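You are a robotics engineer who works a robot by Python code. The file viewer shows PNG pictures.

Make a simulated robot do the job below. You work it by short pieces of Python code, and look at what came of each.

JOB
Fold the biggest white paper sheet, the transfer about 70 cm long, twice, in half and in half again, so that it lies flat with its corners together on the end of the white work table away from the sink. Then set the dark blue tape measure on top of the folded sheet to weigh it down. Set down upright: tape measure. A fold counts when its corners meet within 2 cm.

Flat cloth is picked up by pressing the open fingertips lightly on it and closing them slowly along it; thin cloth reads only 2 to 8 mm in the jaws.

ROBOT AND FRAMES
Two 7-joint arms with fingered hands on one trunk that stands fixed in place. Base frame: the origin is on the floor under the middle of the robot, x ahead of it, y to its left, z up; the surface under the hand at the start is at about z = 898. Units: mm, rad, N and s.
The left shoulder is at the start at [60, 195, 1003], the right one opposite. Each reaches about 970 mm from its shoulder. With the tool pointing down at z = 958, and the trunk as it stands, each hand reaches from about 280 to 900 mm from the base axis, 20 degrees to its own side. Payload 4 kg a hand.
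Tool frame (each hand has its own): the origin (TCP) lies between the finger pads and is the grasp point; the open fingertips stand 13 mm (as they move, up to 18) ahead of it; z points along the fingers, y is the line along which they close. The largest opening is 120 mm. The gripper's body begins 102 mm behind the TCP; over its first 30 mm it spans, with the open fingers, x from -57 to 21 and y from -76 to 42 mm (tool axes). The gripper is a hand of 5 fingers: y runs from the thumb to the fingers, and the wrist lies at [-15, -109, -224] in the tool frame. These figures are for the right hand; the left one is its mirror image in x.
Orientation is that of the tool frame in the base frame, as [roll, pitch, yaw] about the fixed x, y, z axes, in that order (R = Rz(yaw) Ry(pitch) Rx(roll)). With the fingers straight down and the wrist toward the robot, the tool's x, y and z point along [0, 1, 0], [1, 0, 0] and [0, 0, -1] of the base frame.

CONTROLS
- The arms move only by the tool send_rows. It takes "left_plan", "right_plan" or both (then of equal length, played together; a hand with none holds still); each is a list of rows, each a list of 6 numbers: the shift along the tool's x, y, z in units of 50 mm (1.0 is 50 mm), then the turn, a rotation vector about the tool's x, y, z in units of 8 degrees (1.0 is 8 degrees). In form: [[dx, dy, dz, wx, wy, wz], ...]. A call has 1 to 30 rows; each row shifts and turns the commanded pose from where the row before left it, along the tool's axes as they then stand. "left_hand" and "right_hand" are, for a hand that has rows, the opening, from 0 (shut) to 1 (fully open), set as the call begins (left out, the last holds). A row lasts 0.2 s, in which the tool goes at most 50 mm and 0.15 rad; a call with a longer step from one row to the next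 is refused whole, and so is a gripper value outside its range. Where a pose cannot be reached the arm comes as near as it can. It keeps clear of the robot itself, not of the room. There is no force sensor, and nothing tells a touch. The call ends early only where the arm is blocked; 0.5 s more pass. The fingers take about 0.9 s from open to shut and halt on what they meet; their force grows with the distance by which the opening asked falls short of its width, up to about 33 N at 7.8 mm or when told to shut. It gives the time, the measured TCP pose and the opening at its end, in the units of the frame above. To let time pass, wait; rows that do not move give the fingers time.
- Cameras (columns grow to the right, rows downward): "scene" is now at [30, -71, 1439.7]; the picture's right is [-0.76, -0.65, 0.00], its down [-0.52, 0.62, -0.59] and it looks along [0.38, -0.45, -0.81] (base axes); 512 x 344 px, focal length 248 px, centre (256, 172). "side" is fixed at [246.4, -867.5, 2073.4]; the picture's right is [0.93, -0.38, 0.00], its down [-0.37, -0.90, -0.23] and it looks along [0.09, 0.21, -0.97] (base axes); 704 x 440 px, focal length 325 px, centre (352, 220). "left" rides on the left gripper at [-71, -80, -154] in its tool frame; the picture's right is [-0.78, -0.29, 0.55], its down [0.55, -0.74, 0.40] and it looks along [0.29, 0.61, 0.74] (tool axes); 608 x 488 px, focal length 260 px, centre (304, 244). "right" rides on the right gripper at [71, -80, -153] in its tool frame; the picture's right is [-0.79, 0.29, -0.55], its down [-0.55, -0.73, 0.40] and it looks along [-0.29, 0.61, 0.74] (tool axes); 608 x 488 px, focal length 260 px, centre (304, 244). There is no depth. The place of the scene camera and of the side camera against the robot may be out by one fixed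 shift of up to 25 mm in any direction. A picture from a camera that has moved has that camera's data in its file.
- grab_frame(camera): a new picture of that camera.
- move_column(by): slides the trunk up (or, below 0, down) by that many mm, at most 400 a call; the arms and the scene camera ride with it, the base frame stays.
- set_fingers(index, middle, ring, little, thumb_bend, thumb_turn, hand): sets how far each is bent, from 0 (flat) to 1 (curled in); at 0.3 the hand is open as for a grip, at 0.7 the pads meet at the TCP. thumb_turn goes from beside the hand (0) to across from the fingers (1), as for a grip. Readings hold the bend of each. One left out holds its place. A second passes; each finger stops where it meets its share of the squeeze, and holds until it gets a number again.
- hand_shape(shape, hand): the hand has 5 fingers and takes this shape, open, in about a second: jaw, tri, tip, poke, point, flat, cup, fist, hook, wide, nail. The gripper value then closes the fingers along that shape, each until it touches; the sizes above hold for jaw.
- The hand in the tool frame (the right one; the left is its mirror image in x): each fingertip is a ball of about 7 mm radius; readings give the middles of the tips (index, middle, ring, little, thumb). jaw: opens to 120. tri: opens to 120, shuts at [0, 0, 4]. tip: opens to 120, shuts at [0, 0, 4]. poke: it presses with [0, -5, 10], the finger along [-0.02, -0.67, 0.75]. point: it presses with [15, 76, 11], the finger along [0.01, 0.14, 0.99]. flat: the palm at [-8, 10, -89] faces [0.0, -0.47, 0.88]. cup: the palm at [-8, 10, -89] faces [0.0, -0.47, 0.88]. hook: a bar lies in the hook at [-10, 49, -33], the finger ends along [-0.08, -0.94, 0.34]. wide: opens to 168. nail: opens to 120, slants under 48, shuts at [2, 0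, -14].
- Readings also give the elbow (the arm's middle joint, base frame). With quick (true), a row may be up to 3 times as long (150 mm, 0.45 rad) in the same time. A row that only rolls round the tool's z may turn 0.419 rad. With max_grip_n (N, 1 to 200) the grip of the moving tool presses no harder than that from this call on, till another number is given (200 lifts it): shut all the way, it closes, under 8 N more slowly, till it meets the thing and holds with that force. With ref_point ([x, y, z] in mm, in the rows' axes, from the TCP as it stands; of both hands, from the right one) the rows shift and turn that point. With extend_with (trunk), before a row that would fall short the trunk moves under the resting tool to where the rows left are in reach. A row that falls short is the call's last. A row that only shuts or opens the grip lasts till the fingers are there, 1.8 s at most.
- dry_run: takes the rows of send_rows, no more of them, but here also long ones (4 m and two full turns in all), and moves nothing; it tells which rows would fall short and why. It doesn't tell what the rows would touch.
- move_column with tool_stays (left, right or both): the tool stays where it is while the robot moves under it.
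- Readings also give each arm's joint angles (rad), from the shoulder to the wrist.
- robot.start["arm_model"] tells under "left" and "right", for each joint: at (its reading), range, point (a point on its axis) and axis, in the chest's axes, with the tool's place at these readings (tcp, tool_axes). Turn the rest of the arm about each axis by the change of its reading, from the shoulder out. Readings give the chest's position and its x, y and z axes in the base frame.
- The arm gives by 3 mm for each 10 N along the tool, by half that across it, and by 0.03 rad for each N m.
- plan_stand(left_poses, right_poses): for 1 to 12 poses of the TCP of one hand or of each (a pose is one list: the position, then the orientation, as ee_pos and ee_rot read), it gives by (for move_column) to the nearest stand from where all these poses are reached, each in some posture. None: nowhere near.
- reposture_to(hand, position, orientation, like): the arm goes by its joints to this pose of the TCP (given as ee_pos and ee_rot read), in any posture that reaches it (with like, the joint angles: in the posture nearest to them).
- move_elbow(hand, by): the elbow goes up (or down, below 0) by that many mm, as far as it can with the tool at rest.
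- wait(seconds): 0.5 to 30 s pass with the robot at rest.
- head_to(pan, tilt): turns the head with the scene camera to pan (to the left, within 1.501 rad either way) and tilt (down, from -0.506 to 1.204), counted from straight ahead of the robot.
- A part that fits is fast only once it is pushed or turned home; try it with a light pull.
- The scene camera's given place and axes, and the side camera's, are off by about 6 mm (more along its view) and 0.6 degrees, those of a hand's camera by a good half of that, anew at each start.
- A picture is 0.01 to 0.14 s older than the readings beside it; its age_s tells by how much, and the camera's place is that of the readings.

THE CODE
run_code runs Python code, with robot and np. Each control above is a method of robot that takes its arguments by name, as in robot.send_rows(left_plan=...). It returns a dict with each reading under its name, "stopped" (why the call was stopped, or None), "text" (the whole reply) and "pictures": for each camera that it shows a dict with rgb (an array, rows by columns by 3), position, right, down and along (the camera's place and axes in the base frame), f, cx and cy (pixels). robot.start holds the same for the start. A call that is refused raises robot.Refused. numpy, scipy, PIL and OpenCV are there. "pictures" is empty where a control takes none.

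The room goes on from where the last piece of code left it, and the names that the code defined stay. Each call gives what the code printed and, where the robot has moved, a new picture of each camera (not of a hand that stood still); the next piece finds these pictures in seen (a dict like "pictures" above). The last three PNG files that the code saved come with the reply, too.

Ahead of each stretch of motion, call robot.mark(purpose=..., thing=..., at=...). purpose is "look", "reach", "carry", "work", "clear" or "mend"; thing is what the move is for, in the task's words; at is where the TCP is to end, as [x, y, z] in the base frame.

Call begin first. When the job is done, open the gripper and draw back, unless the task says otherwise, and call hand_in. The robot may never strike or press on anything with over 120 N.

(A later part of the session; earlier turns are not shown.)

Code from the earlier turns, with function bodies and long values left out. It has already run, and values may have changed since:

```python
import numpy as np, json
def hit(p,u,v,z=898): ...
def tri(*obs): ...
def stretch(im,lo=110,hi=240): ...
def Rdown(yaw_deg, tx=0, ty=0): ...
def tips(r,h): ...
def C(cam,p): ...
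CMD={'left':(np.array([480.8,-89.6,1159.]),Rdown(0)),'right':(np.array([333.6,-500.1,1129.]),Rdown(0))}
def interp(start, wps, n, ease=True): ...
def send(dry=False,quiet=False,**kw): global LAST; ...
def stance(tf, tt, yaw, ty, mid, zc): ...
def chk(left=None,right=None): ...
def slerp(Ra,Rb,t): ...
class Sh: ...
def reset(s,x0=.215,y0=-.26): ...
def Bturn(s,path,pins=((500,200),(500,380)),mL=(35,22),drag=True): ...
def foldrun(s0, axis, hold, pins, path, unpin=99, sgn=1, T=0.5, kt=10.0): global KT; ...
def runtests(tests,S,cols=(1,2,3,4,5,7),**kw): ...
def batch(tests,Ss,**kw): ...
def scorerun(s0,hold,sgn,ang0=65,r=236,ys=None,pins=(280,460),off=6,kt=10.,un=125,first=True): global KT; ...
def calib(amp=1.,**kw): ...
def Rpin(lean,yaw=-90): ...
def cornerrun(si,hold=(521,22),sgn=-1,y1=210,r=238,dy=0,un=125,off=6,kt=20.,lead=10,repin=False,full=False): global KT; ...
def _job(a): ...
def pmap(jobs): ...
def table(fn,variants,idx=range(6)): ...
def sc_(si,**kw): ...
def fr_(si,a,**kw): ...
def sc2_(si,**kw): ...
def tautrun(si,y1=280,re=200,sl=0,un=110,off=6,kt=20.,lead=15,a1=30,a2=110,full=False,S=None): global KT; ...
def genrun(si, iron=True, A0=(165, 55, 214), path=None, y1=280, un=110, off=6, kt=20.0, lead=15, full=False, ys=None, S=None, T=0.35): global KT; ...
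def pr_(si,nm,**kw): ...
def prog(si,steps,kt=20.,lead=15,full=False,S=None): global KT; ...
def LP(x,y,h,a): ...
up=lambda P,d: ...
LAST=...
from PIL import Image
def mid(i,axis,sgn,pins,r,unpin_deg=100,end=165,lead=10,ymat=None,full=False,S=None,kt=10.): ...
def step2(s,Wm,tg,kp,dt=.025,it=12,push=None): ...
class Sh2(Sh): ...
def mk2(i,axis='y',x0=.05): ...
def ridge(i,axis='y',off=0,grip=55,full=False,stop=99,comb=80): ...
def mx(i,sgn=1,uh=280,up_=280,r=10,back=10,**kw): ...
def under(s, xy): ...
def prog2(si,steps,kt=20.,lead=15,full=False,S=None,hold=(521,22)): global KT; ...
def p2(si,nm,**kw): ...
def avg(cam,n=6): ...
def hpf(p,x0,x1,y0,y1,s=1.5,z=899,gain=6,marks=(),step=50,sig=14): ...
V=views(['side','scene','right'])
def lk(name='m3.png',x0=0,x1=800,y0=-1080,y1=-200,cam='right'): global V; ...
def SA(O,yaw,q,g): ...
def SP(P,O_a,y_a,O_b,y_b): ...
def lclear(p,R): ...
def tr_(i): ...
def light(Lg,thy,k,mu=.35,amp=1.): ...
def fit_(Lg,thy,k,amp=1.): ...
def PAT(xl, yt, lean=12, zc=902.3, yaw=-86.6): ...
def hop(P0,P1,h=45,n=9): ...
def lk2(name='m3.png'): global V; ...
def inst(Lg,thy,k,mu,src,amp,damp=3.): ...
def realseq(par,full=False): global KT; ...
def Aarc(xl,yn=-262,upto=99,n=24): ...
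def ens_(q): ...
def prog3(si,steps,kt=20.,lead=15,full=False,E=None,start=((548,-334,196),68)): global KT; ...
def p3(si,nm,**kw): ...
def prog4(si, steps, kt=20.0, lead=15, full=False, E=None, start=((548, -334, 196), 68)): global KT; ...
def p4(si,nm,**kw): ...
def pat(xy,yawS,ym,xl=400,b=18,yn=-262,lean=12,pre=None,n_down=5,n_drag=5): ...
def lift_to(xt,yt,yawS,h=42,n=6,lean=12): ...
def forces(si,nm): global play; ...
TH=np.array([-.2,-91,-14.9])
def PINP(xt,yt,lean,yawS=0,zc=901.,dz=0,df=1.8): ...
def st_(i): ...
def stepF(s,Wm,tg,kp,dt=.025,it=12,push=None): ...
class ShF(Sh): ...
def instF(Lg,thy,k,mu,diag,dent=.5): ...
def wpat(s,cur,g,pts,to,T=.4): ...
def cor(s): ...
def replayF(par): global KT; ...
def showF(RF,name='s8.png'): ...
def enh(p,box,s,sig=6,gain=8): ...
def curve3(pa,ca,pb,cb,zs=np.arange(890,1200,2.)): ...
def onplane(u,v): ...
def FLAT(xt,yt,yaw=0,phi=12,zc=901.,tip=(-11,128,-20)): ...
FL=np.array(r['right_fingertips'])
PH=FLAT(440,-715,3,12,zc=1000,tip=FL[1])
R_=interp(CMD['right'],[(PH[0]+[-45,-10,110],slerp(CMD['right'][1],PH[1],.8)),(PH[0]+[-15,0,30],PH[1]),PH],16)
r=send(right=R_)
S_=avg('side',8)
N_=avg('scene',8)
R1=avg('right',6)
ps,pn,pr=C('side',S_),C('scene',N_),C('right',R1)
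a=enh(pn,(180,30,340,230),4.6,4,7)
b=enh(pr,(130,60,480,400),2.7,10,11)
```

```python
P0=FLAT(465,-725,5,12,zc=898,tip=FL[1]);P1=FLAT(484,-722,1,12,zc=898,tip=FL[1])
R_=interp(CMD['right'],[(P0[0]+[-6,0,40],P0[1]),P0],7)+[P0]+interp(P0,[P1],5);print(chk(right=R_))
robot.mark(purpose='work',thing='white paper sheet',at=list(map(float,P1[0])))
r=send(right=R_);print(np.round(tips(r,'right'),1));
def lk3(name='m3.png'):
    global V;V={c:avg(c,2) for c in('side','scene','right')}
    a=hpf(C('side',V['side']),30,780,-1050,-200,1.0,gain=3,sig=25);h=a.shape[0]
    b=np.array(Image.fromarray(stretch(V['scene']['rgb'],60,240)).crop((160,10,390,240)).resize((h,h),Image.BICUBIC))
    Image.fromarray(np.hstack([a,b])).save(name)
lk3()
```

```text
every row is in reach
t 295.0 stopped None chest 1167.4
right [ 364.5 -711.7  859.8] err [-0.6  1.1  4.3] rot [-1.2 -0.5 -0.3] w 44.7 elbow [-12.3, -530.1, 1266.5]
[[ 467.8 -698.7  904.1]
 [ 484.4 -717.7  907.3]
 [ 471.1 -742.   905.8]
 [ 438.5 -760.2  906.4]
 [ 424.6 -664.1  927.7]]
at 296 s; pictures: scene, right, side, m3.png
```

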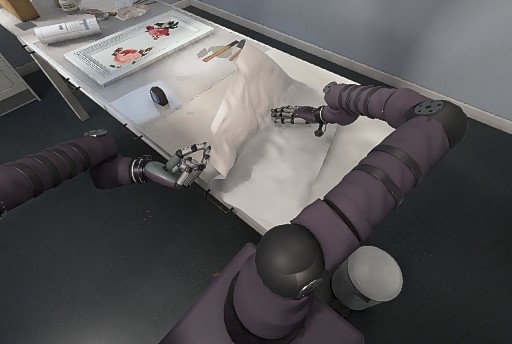

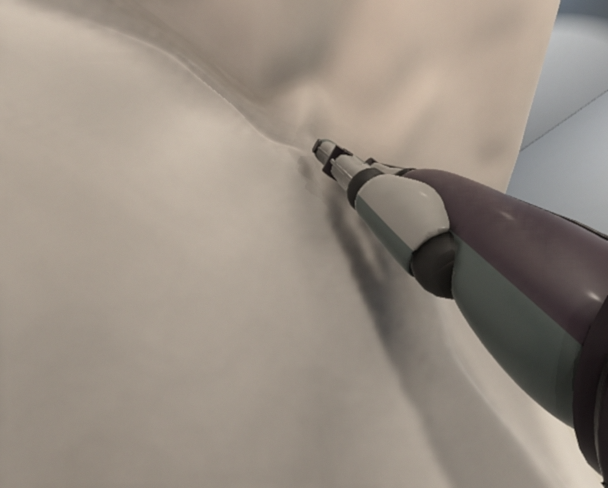

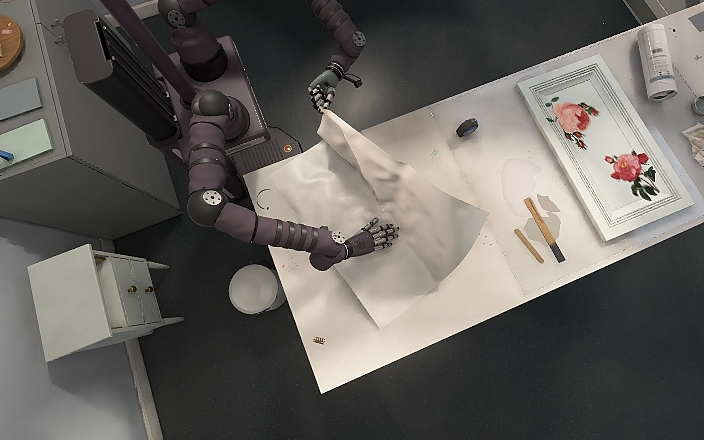

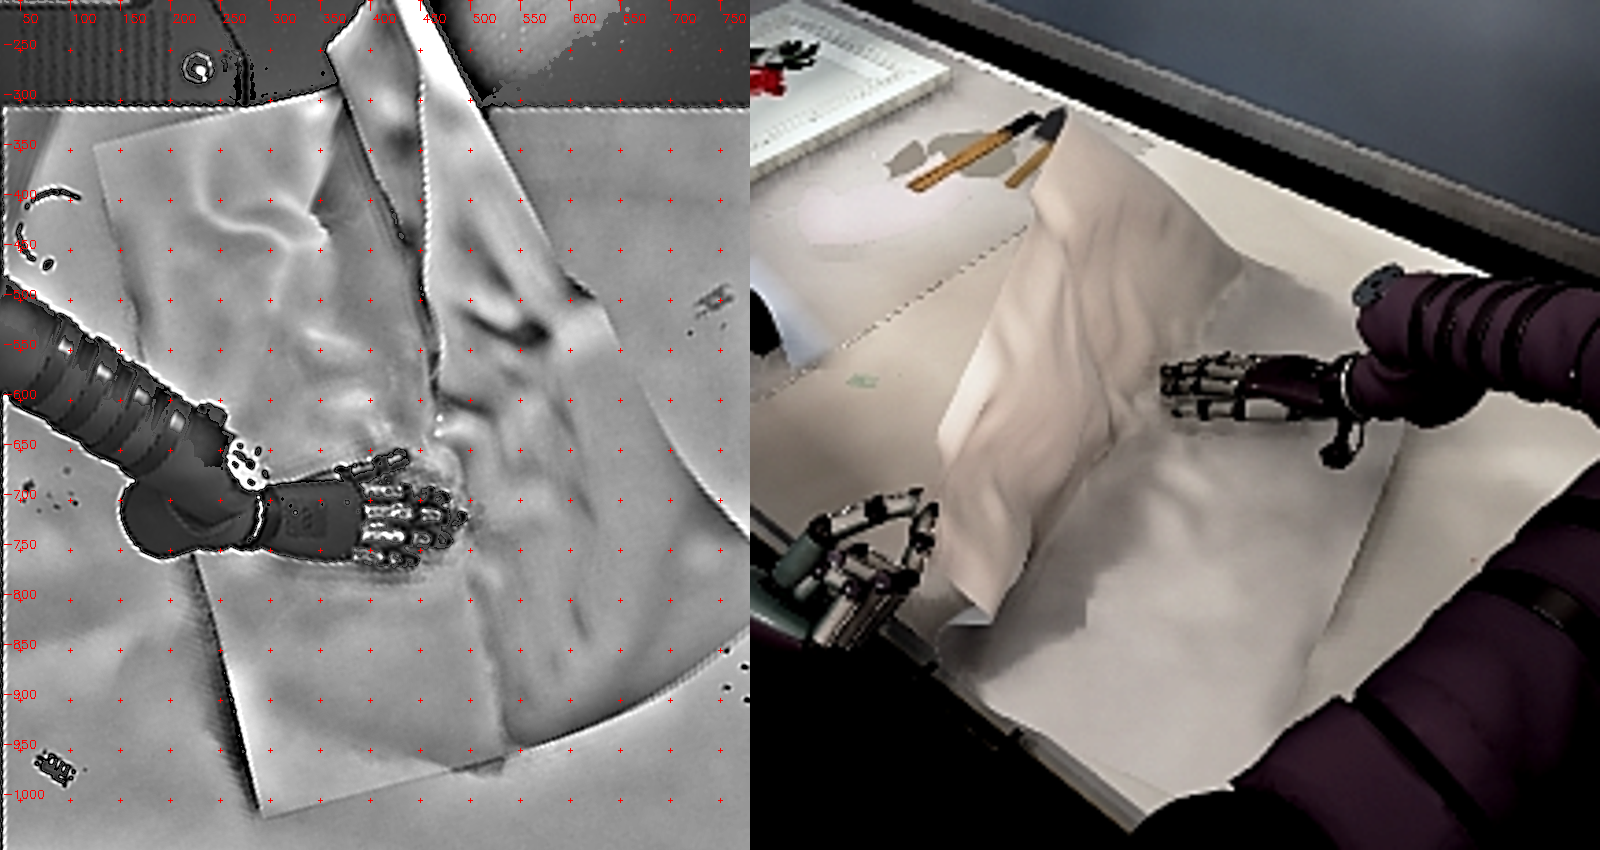

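```python
P1=FLAT(440,-735,-13,12,zc=898,tip=FL[1]);A1_=LP(462,-304,246,80)
R_=interp(CMD['right'],[P1],9);L_=interp(CMD['left'],[A1_],9);print(chk(left=L_,right=R_))
robot.mark(purpose='work',thing='white paper sheet',at=list(map(float,A1_[0])))
r=send(left=L_,right=R_);print(np.round(tips(r,'right'),1),np.round(tips(r,'left')[[0,4]],1));lk3()
```

```text
every row is in reach
t 298.5 stopped None chest 1167.4
left [ 460.1 -300.9 1142.6] err [ 0.5 -0.8  0.7] rot [-0.3  0.1 -0. ] w 0.1 elbow [407.0, 145.8, 1222.1]
right [ 328.4 -695.6  859.1] err [1.6 1.7 3.6] rot [-0.6 -0.  -0.4] w 44.6 elbow [-35.0, -506.7, 1300.8]
[[ 433.4 -707.2  903.7]
 [ 443.3 -731.6  905.8]
 [ 425.8 -750.5  904.5]
 [ 389.1 -760.9  904.5]
 [ 398.8 -664.5  926.7]] [[ 458.4 -306.6 1145.1]
 [ 467.9 -304.  1146.6]]
at 299 s; pictures: scene, right, left, side, m3.png
```

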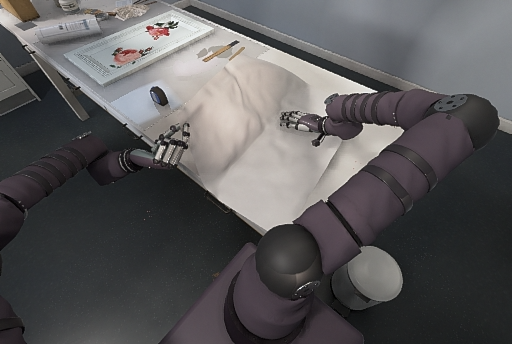

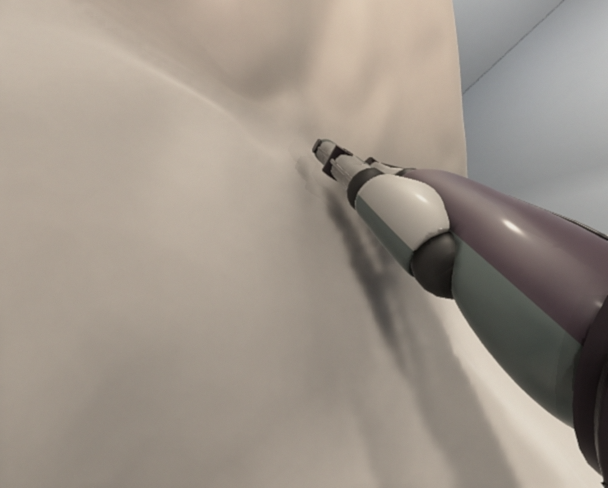

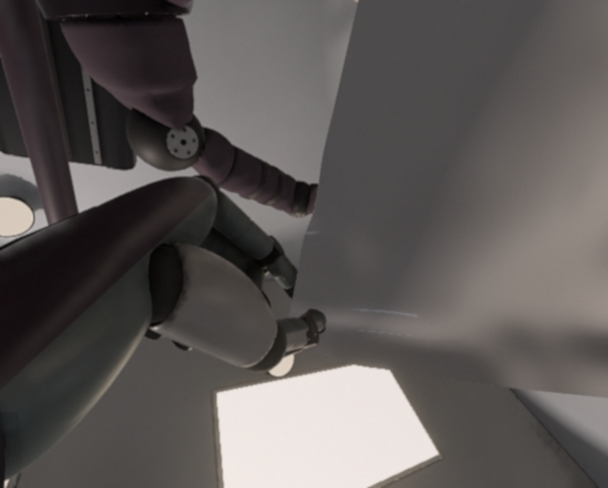

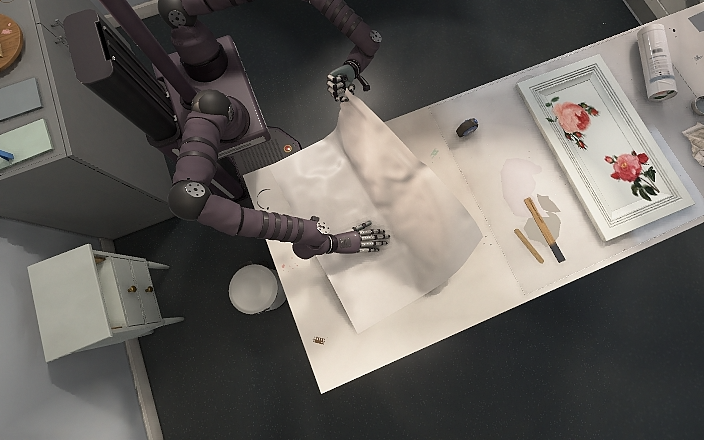

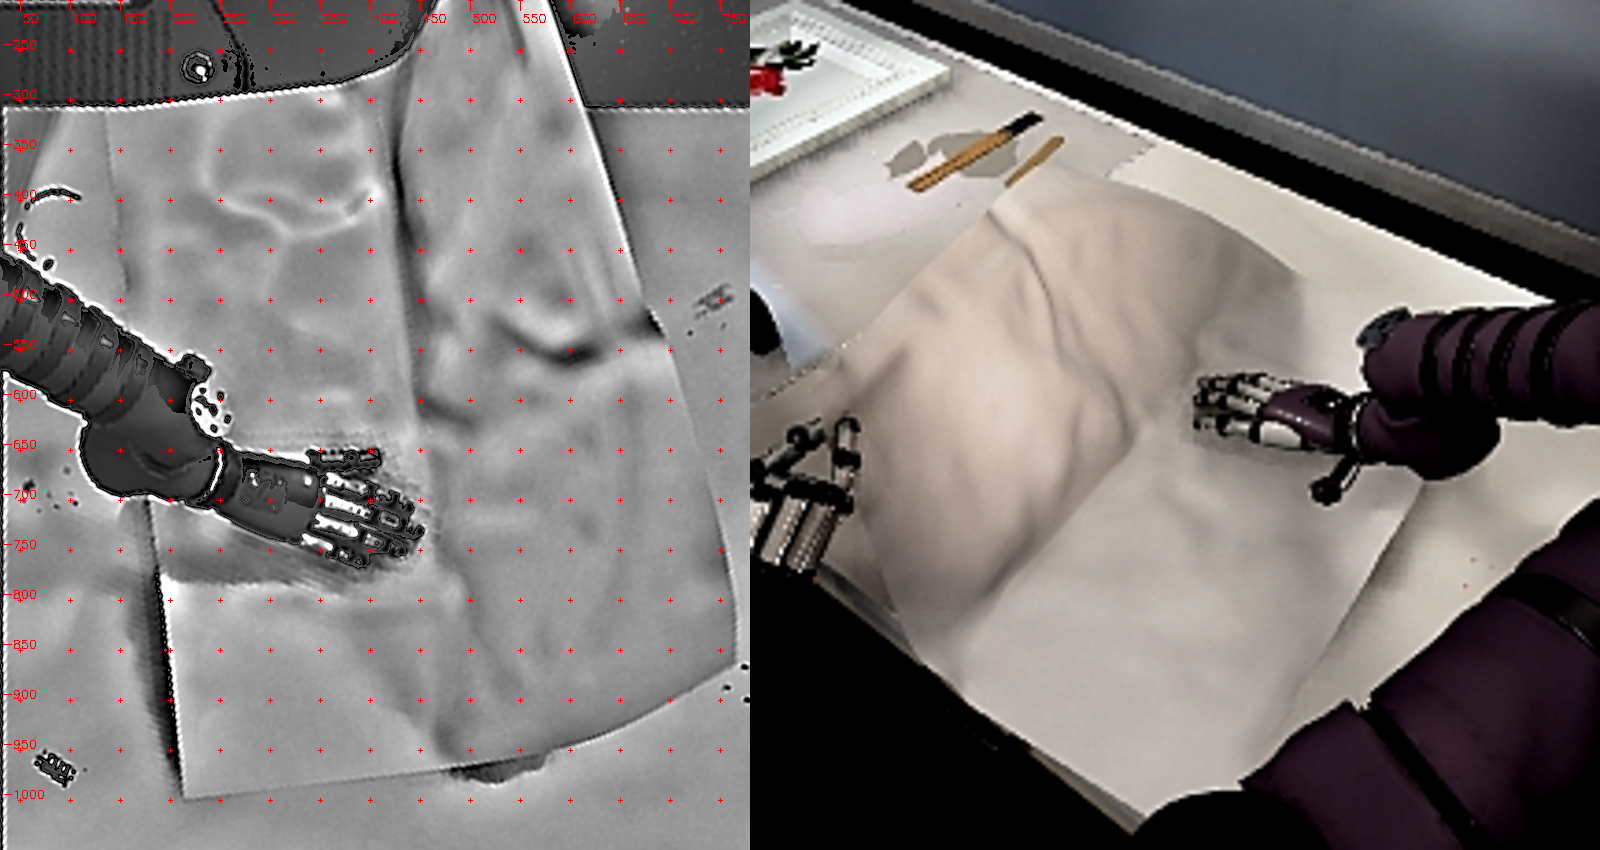

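```python
P0=CMD['right'];P1=FLAT(458,-796,9,12,zc=935,tip=FL[1])
R_=interp(P0,[up(P0,26),P1],7);print(chk(right=R_))
robot.mark(purpose='work',thing='white paper sheet',at=list(map(float,P1[0]-[0,0,40])))
r=send(right=R_);print(np.round(tips(r,'right'),1));lk3()
```

```text
every row is in reach
t 301.1 stopped None chest 1168.3
right [ 339.9 -800.6  898. ] err [1.  2.8 5.5] rot [ 0.   0.  -0.5] w 44.1 elbow [19.9, -541.7, 1224.3]
[[ 440.1 -772.5  939.5]
 [ 458.6 -791.6  940.2]
 [ 450.6 -814.5  941. ]
 [ 421.2 -838.2  942.5]
 [ 394.1 -745.3  965. ]]
at 302 s; pictures: scene, right, side, m3.png
```

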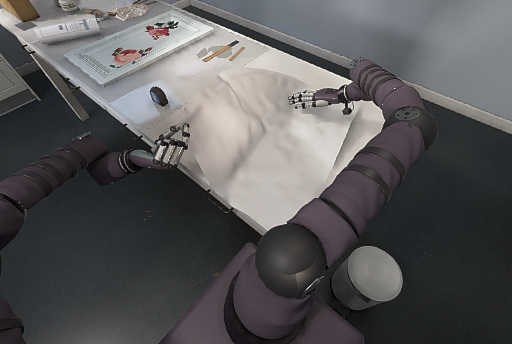

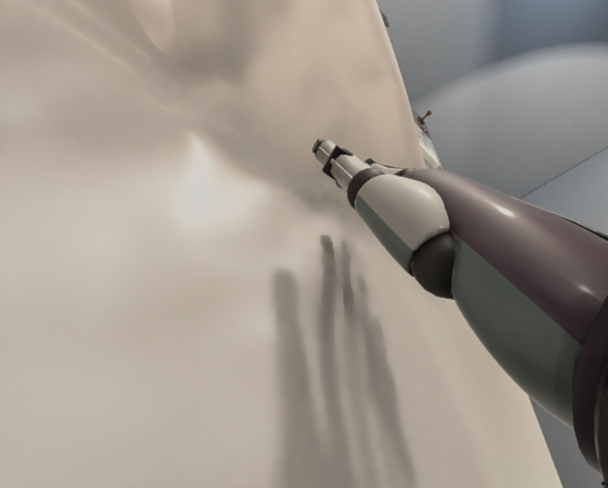

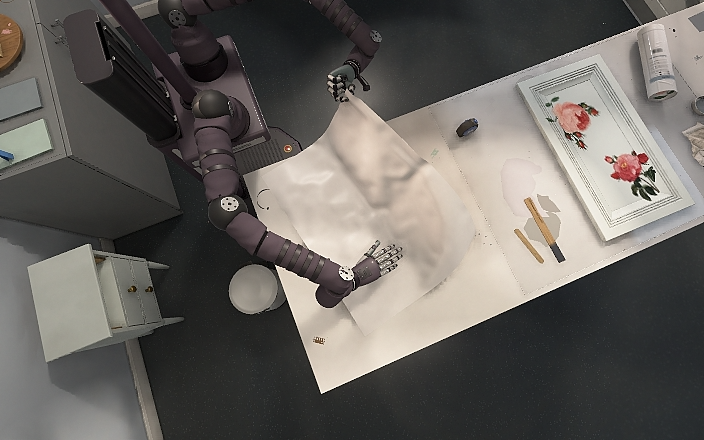

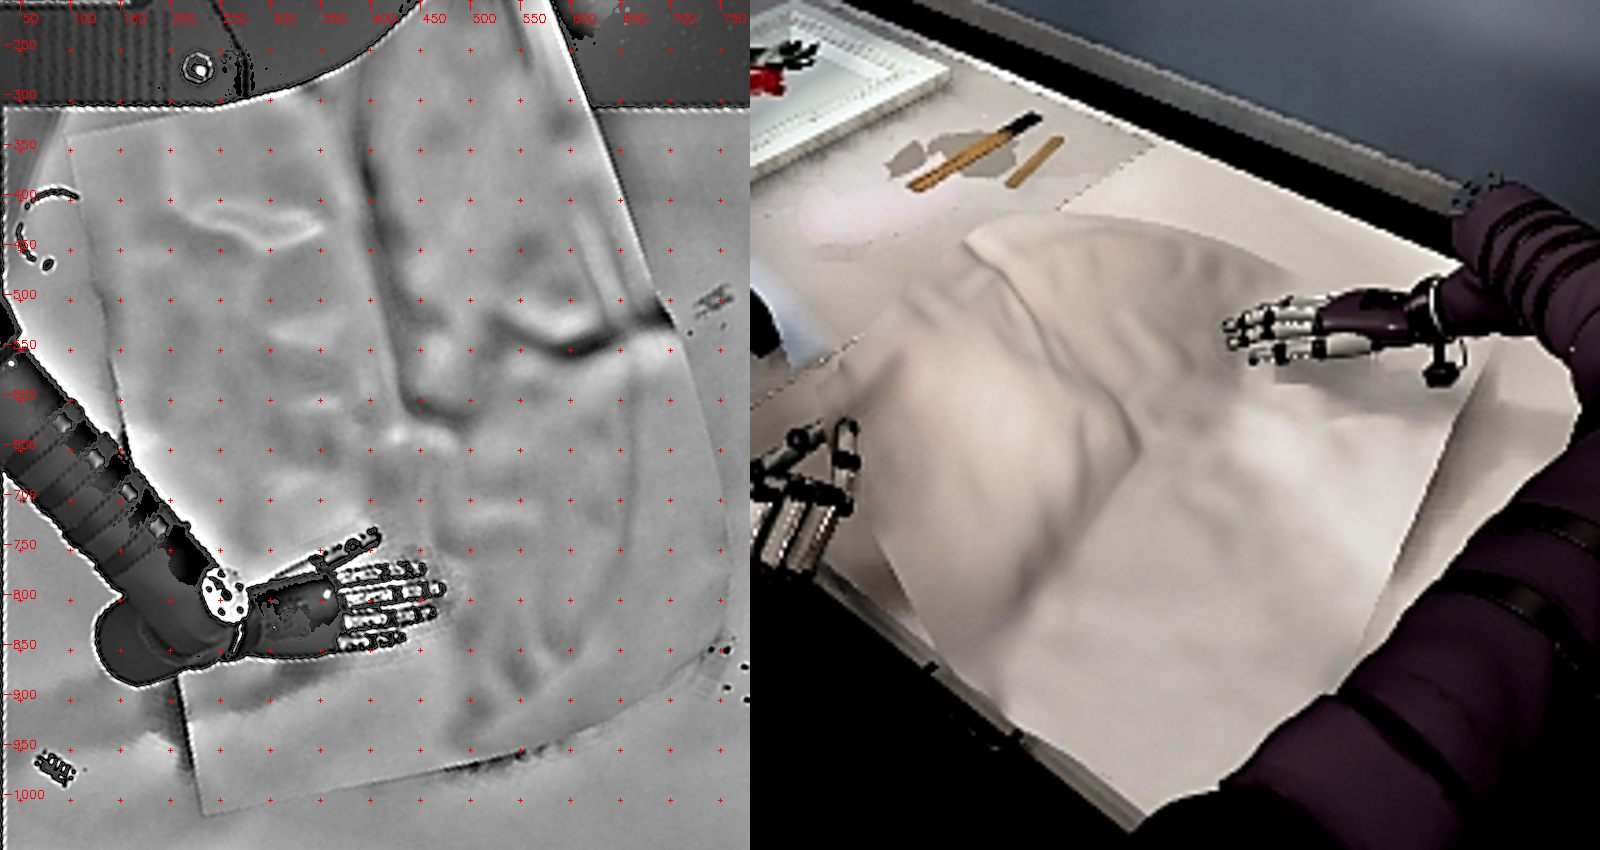

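```python
print(LAST['right_bend'],LAST['right_fingertips'])
P1=FLAT(452,-770,11,0,zc=965,tip=FL[1]);R_=interp(CMD['right'],[P1],4);print(chk(right=R_))
robot.mark(purpose='mend',thing='white paper sheet',at=list(map(float,P1[0])))
r=send(right=R_)
r=robot.set_fingers(thumb_bend=0.,thumb_turn=1.,hand='right');LAST=r;FL=np.array(r['right_fingertips']);print(FL,r['right_bend']);print(np.round(tips(r,'right'),1));lk3()
```

```text
[0.05, 0.02, 0.04, 0.16, 0.32, 0.01] [[11.2, 109.8, -19.2], [-10.7, 124.7, -16.7], [-32.0, 113.5, -19.9], [-50.5, 81.6, -28.2], [45.6, 75.1, -52.6]]
every row is in reach
t 303.5 stopped None chest 1164.9
right [ 328.2 -780.7  951.1] err [1.1 2.1 3. ] rot [ 0.1 -0.3 -0.1] w 44.1 elbow [37.4, -527.4, 1292.3]
[[ 11.2 109.8 -19.2]
 [-10.7 124.7 -16.7]
 [-32.  113.5 -19.9]
 [-50.5  81.6 -28.2]
 [ 74.6  54.4 -47.9]] [0.05, 0.02, 0.04, 0.16, 0.35, 0.15]
[[ 433.8 -748.5  970.1]
 [ 452.6 -767.1  967.6]
 [ 445.8 -790.2  971. ]
 [ 418.1 -814.5  979.4]
 [ 367.3 -696.8  998.6]]
at 305 s; pictures: scene, right, side, m3.png
```

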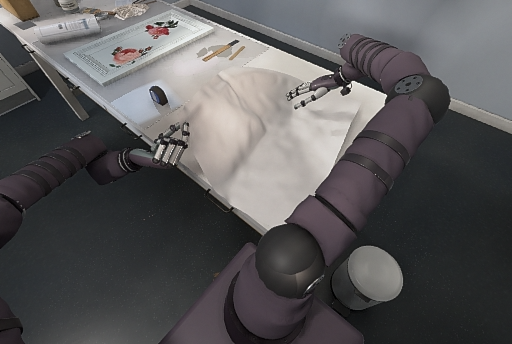

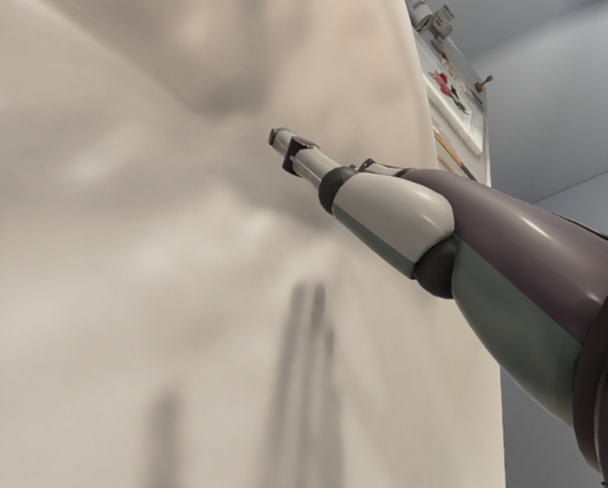

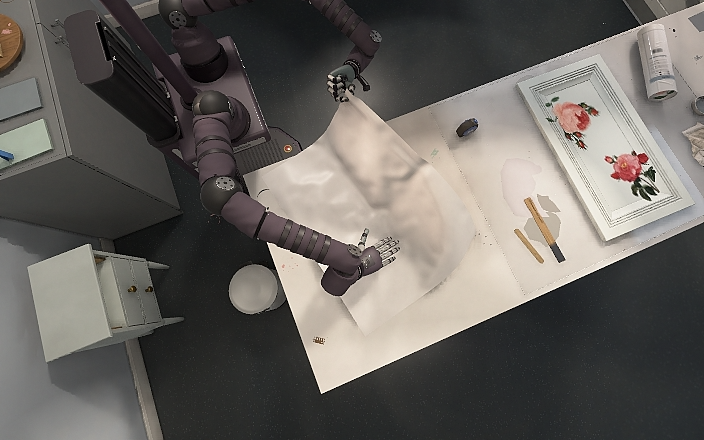

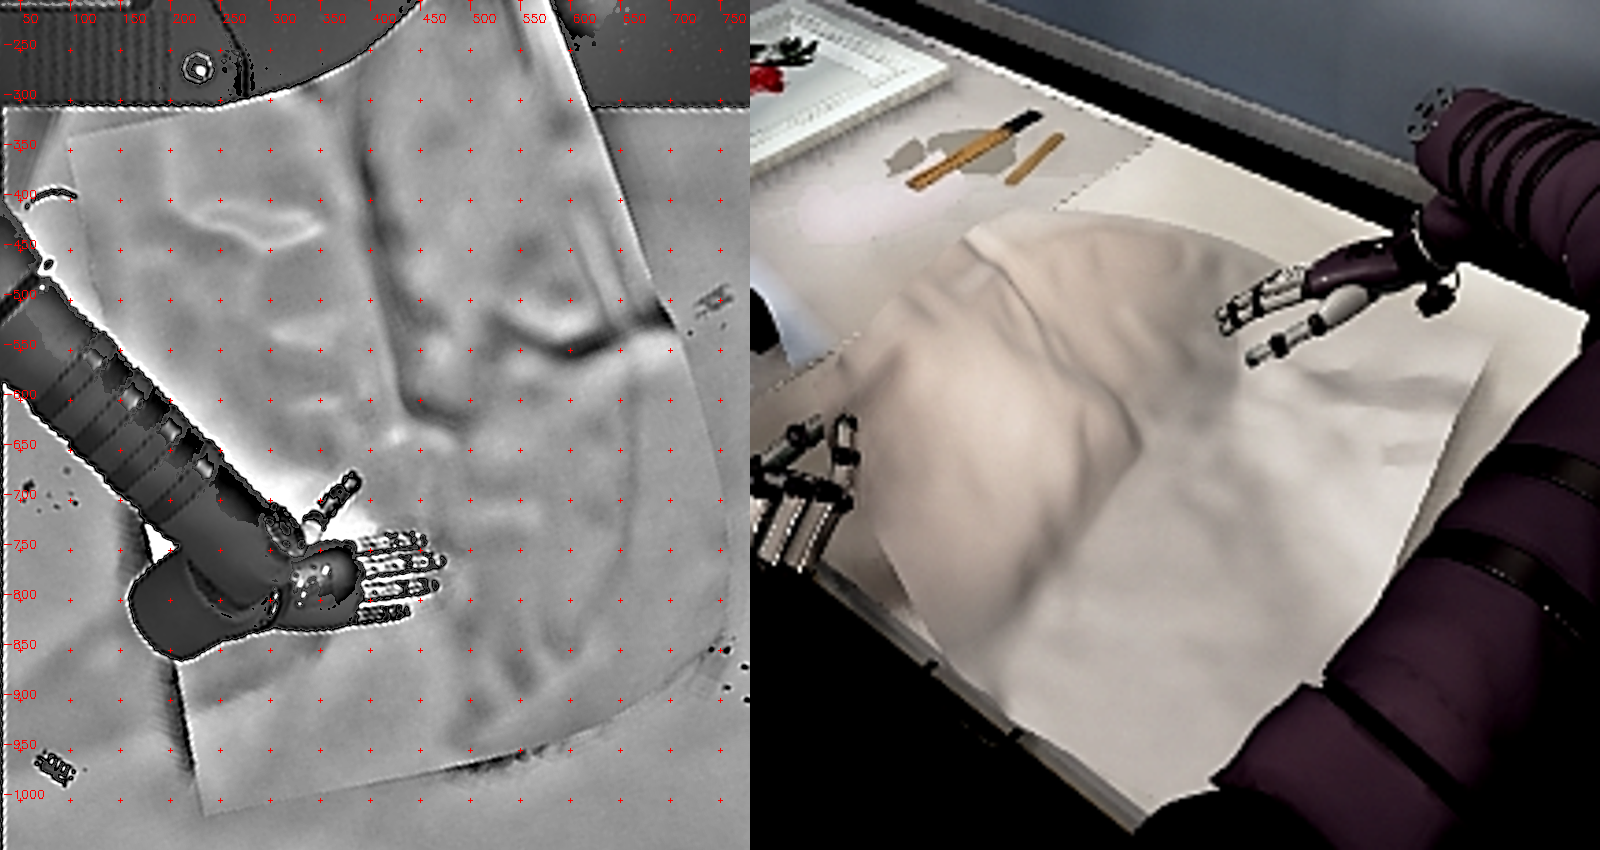

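```python
r=robot.wait(seconds=1.0);print(r['right_fingertips'],r['right_bend']);print(r['text'][:1200])
```

```text
[[11.2, 109.8, -19.2], [-10.7, 124.7, -16.7], [-32.0, 113.5, -19.9], [-50.5, 81.6, -28.2], [89.3, 23.8, -34.6]] [0.05, 0.02, 0.04, 0.16, 0.33, 0.26]
clock: 305.8
left_ee_pos: [460.3, -300.9, 1142.2]
left_ee_rot: [-0.309, -0.957, 1.805]
left_width: 0.1
left_shape: tip
left_bend: [0.71, 1.0, 1.0, 1.0, 0.7, 1.0]
left_fingertips: [[-0.9, 1.1, 6.3], [8.5, -5.3, -70.1], [23.9, -5.8, -77.9], [38.4, -6.9, -84.0], [0.5, -8.5, 3.9]]
left_joint angles: [-0.129, 1.375, 0.625, 1.089, 0.881, 1.559, 2.203]
left_elbow: [404.8, 145.1, 1223.0]
right_ee_pos: [328.2, -780.8, 951.2]
right_ee_rot: [-3.139, 0.005, 1.765]
right_width: 102.1
right_shape: fingers
right_bend: [0.05, 0.02, 0.04, 0.16, 0.33, 0.26]
right_fingertips: [[11.2, 109.8, -19.2], [-10.7, 124.7, -16.7], [-32.0, 113.5, -19.9], [-50.5, 81.6, -28.2], [89.3, 23.8, -34.6]]
right_joint angles: [-1.351, -0.798, -2.025, 1.203, -0.323, 0.967, -1.23]
right_elbow: [37.4, -527.4, 1292.3]
trunk travel left (down, up): [-589.0, 1.0]
chest position: [2.3, -2.6, 1164.9]
chest axes: [[1.0, 0.0, -0.0016], [0.0, 1.0, 0.0023], [0.0016, -0.0023, 1.0]]
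head pan, tilt: [-0.869, 0.944]
at 306 s; pictures: scene, right, side
```

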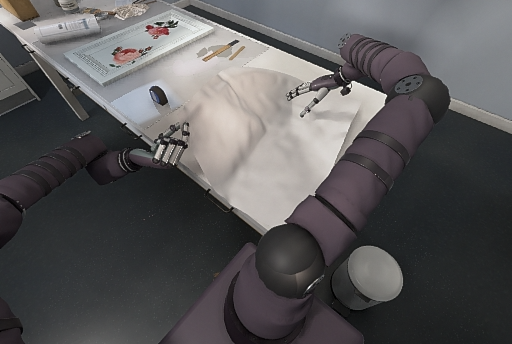

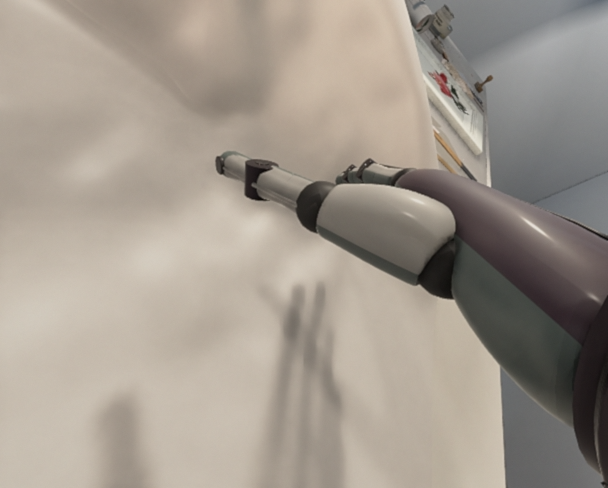

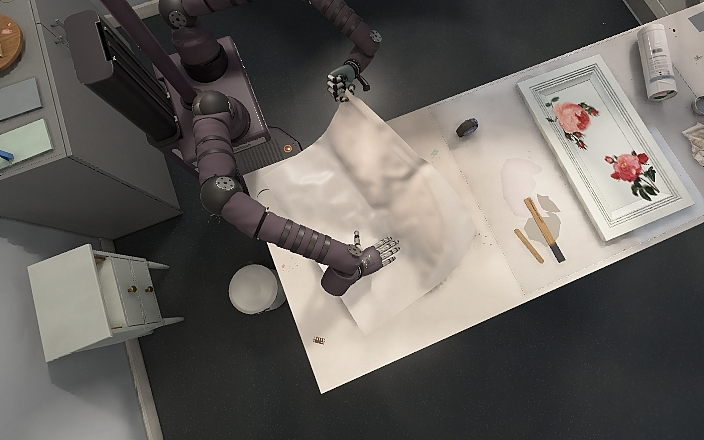

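```python
P1=FLAT(456,-751,13,0,zc=950,tip=FL[1]);R_=interp(CMD['right'],[P1],5)+[P1]
robot.mark(purpose='reach',thing='white paper sheet',at=list(map(float,P1[0])))
r=send(right=R_,max_grip_n=200);FL=np.array(r['right_fingertips']);print(FL,r['right_bend'],r['left_bend'],r['left_fingertips']);print(np.round(tips(r,'right'),1));lk3()
```

```text
t 307.6 stopped None chest 1164.9
right [ 332.3 -768.1  936.4] err [0.2 0.5 3.1] rot [ 0.  -0.3 -0.2] w 182.4 elbow [33.4, -525.0, 1289.6]
[[ 11.2 109.8 -19.2]
 [-10.7 124.7 -16.7]
 [-32.  113.5 -19.9]
 [-50.7  85.6 -29.8]
 [ 27.7 -86.7 -10.7]] [0.05, 0.02, 0.04, 0.11, 0.0, 0.82] [0.71, 1.0, 1.0, 1.0, 0.7, 1.0] [[-0.9, 1.1, 6.3], [8.5, -5.3, -70.1], [23.9, -5.8, -77.9], [38.4, -6.9, -84.0], [0.5, -8.5, 3.9]]
[[ 436.6 -732.   955.5]
 [ 456.1 -750.   953.1]
 [ 450.1 -773.2  956.4]
 [ 427.2 -797.8  966.5]
 [ 241.6 -760.8  947. ]]
at 308 s; pictures: scene, right, side, m3.png
```

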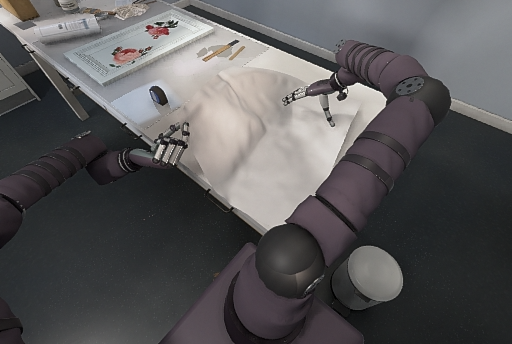

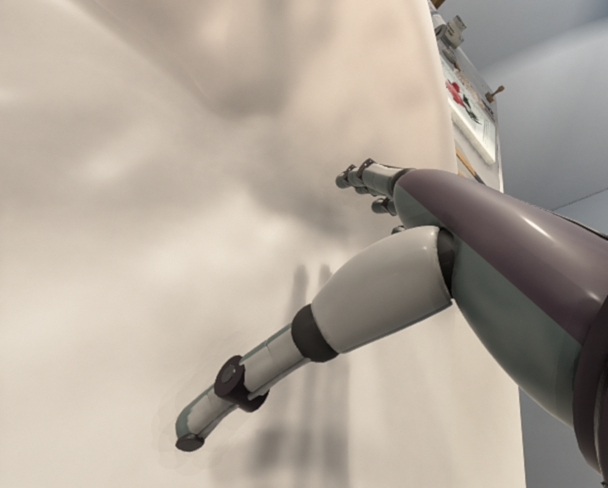

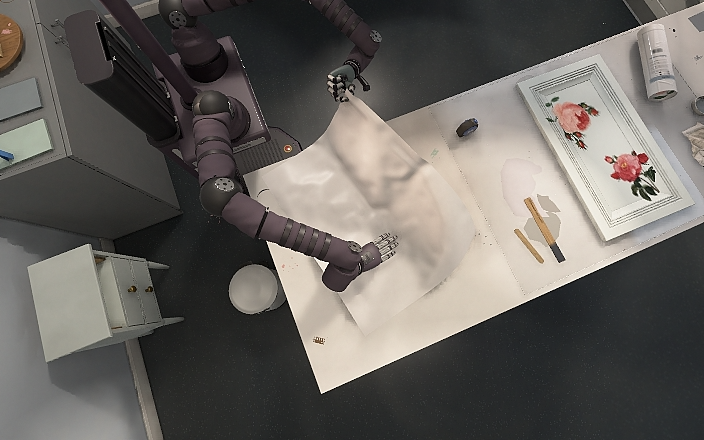

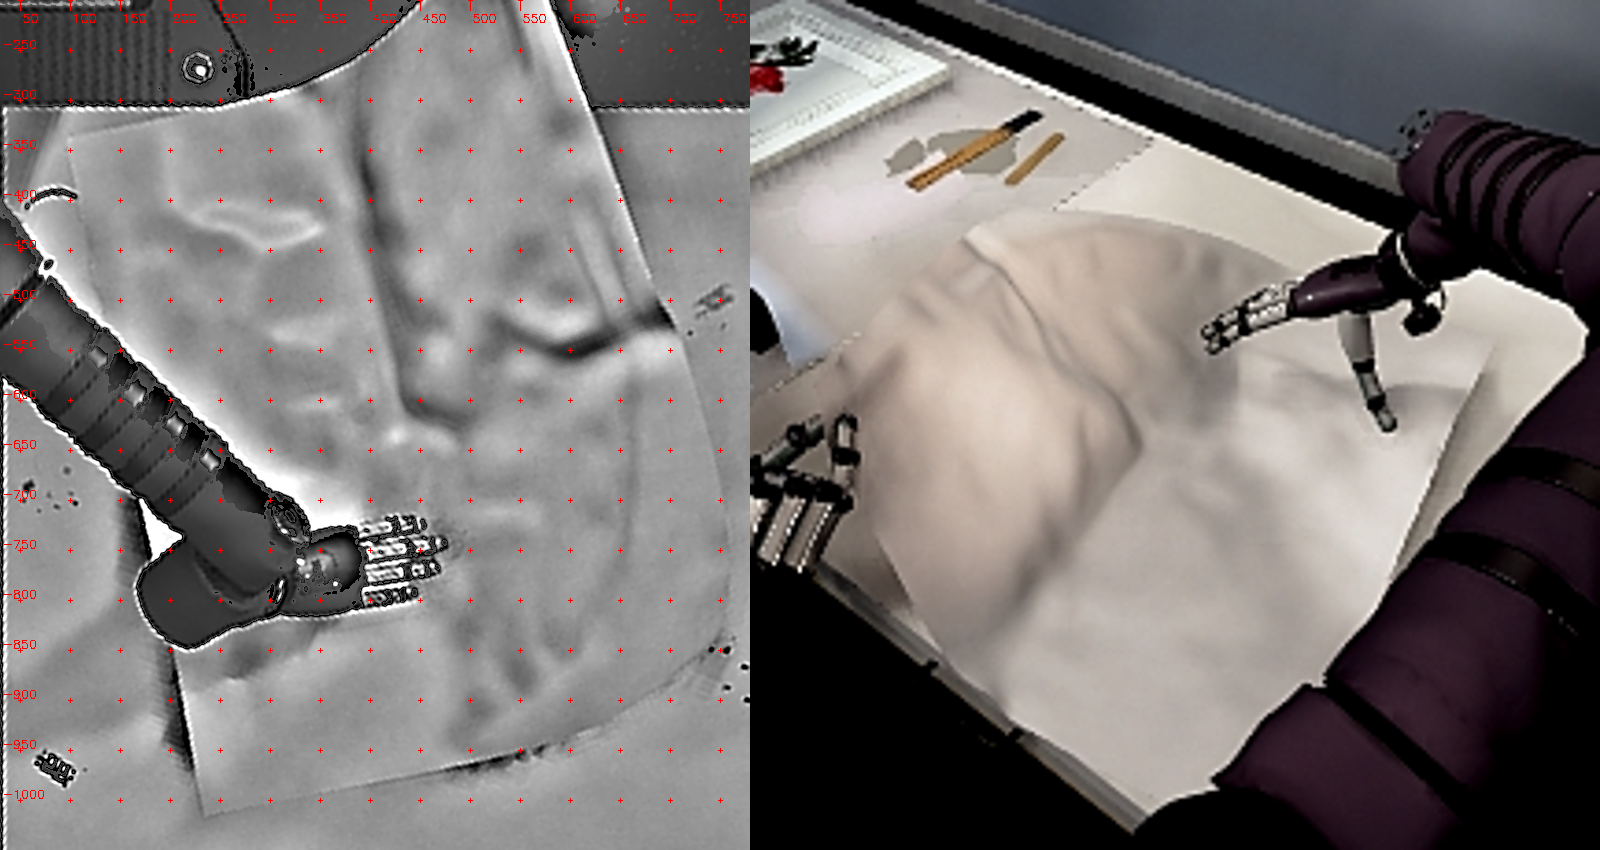

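```python
def LOW(xt,yt,yaw,zc=900.,df=0.):
    tf=FL[1]+[0,0,-1.5];tt=np.array([0,-91,-15.]);p,R=stance(tf-[0,0,df],tt,yaw,0,np.zeros(2),zc);t=p+R@FL[1];return p+[xt-t[0],yt-t[1],0],R
P0=LOW(457,-751,13);P1=LOW(464,-765,0.5);print((P0[0]+np.vstack([FL[:4],TH])@P0[1].T).round(1))
Rd=interp(CMD['right'],[P0],5)+[P0];Rm=interp(P0,[P1],8);Lm=interp(CMD['left'],[LP(468,-310,241,76)],8);Ld=[CMD['left']]*6
print(chk(left=Ld+Lm,right=Rd+Rm))
robot.mark(purpose='work',thing='white paper sheet',at=list(map(float,P1[0])))
r=send(left=Ld+Lm,right=Rd+Rm);print(np.round(tips(r,'right'),1),np.round(tips(r,'left')[[0,4]],1));lk3()
```

```text
[[ 437.6 -733.   901.2]
 [ 457.  -751.   898.5]
 [ 450.9 -774.3  901.9]
 [ 428.1 -798.7  912.2]
 [ 244.5 -789.3  899.9]]
every row is in reach
t 311.0 stopped None chest 1165.2
left [ 466.8 -307.7 1138.9] err [ 1.  -1.6  2.2] rot [-0.  -0.  -0.1] w 0.1 elbow [405.1, 134.7, 1221.7]
right [ 340.  -754.1  891.5] err [1.  1.3 7.8] rot [ 1.  -0.6 -0.7] w 181.1 elbow [42.7, -520.4, 1301.0]
[[ 450.1 -740.4  907.1]
 [ 466.4 -761.3  905.3]
 [ 454.7 -783.5  908.1]
 [ 427.5 -802.7  919.1]
 [ 256.7 -769.4  905.2]] [[ 464.9 -313.4 1141.3]
 [ 473.2 -310.1 1144.9]]
at 311 s; pictures: scene, right, left, side, m3.png
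```

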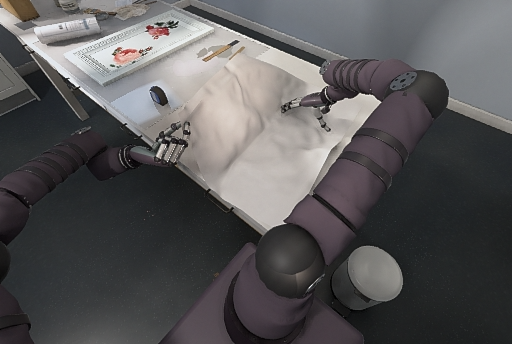

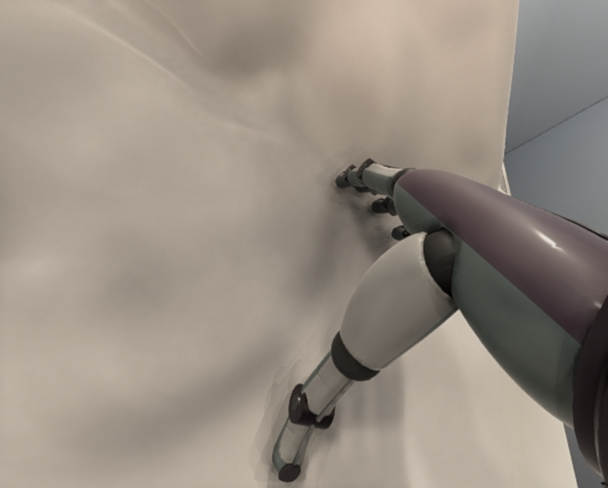

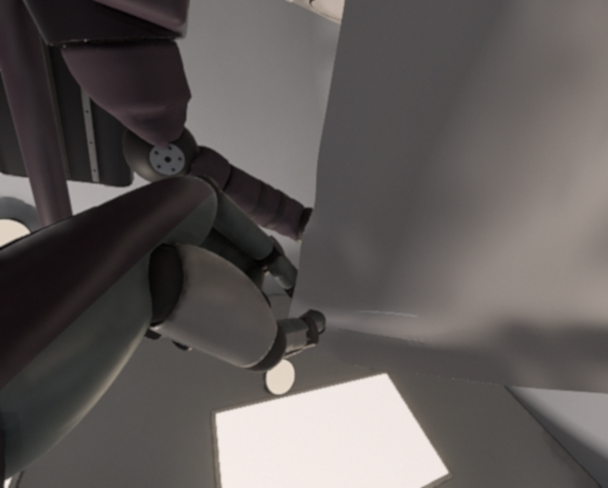

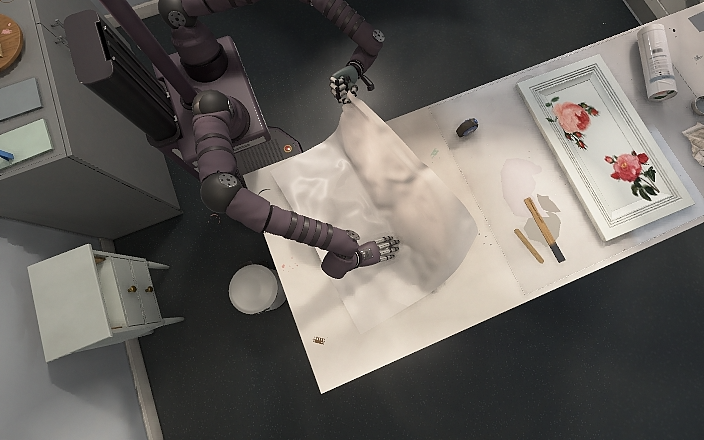

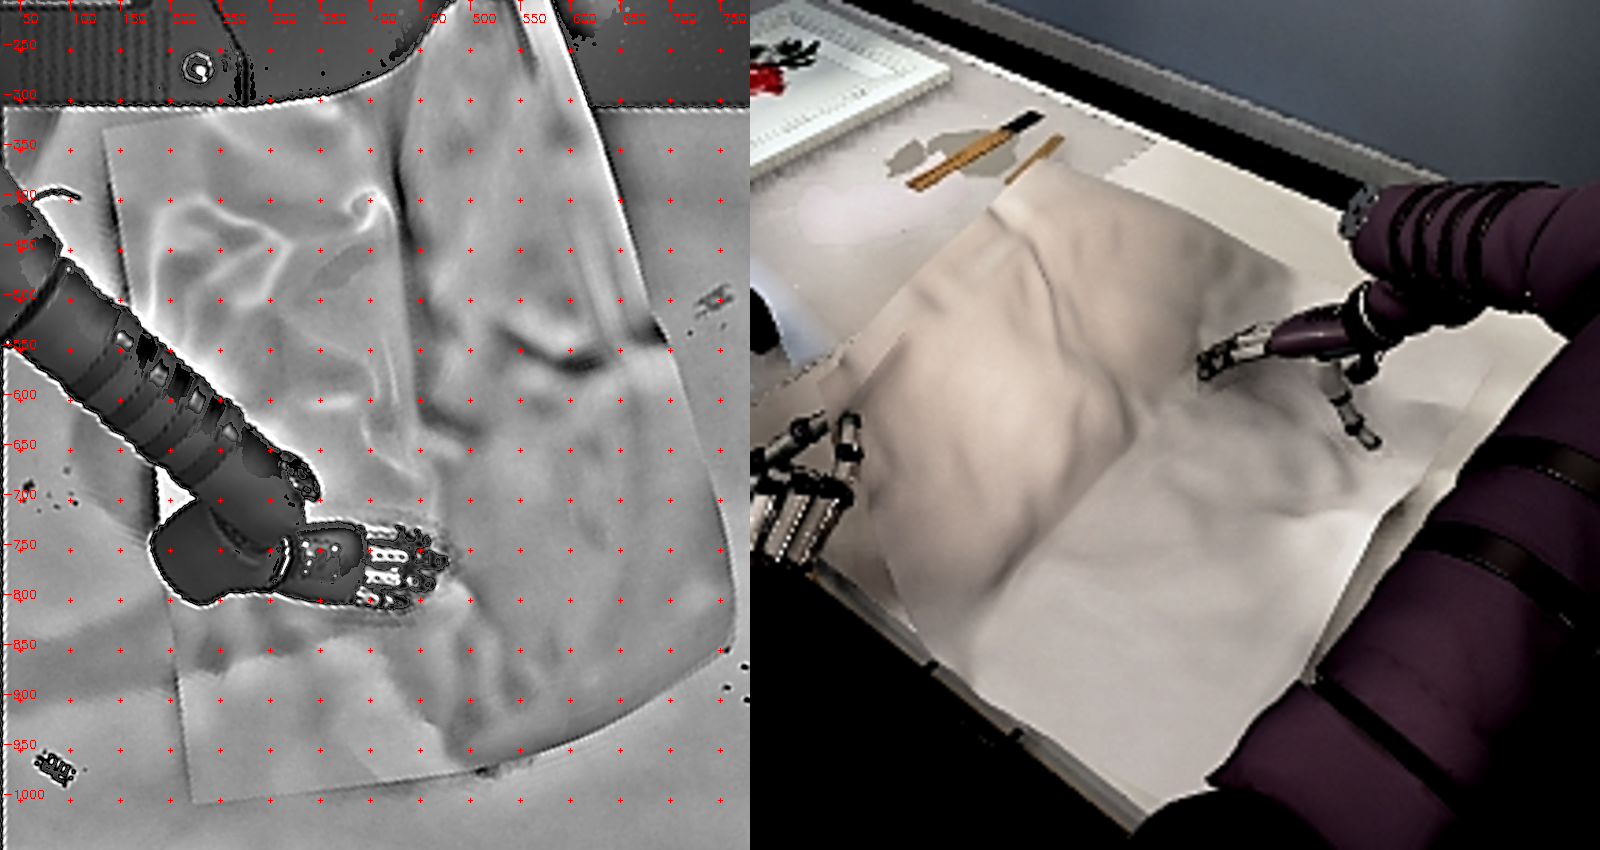

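```python
IX=np.array([6.3,73.,-1.])
def PIN2(xt,yt,lean,yawS=0,zc=901.,dz=0,df=1.):
    R=Rdown(-90+yawS,0,lean);tf=IX-R.T@[0,0,-1.]*df;p,R=stance(tf,TH,-90+yawS,lean,np.zeros(2),zc)
    t=p+R@TH;return p+[xt-t[0],yt-t[1],dz],R
P0=CMD['right'];P1=PIN2(385,-565,18,9,dz=70)
R_=interp(P0,[up(P0,45),((P0[0]+P1[0])/2+[-25,0,45],slerp(P0[1],P1[1],.5)),P1],14);print(chk(right=R_))
print([np.round(p+R@FL[1]).tolist() for p,R in R_[1::2]])
robot.mark(purpose='mend',thing='white paper sheet',at=list(map(float,P1[0])))
r=send(right=R_)
r=robot.set_fingers(index=.27,middle=0.,ring=0.,little=0.,hand='right');LAST=r;FL2=np.array(r['right_fingertips']);print(FL2,r['right_bend']);print(np.round(tips(r,'right'),1));lk3()
```

```text
every row is in reach
[[464.0, -766.0, 945.0], [459.0, -785.0, 970.0], [446.0, -792.0, 988.0], [428.0, -795.0, 993.0], [415.0, -795.0, 992.0], [410.0, -788.0, 988.0], [408.0, -779.0, 983.0]]
t 316.8 stopped None chest 1167.8
right [ 404.5 -653.1  964.4] err [0.4 1.7 1.8] rot [-0.2  0.1 -0.1] w 179.4 elbow [-61.4, -519.6, 1236.8]
[[  7.   72.8   3. ]
 [-11.3 127.6 -18.7]
 [-33.3 117.9 -23.9]
 [-57.1  93.9 -40.3]
 [  2.5 -84.6  -7.6]] [0.27, 0.0, 0.0, 0.0, 0.08, 0.94]
[[ 423.3 -723.6  968.4]
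 [ 407.9 -780.4  987. ]
 [ 384.1 -774.5  984.4]
 [ 352.9 -754.7  991. ]
 [ 391.1 -569.1  966.7]]
at 318 s; pictures: scene, right, side, m3.png
```

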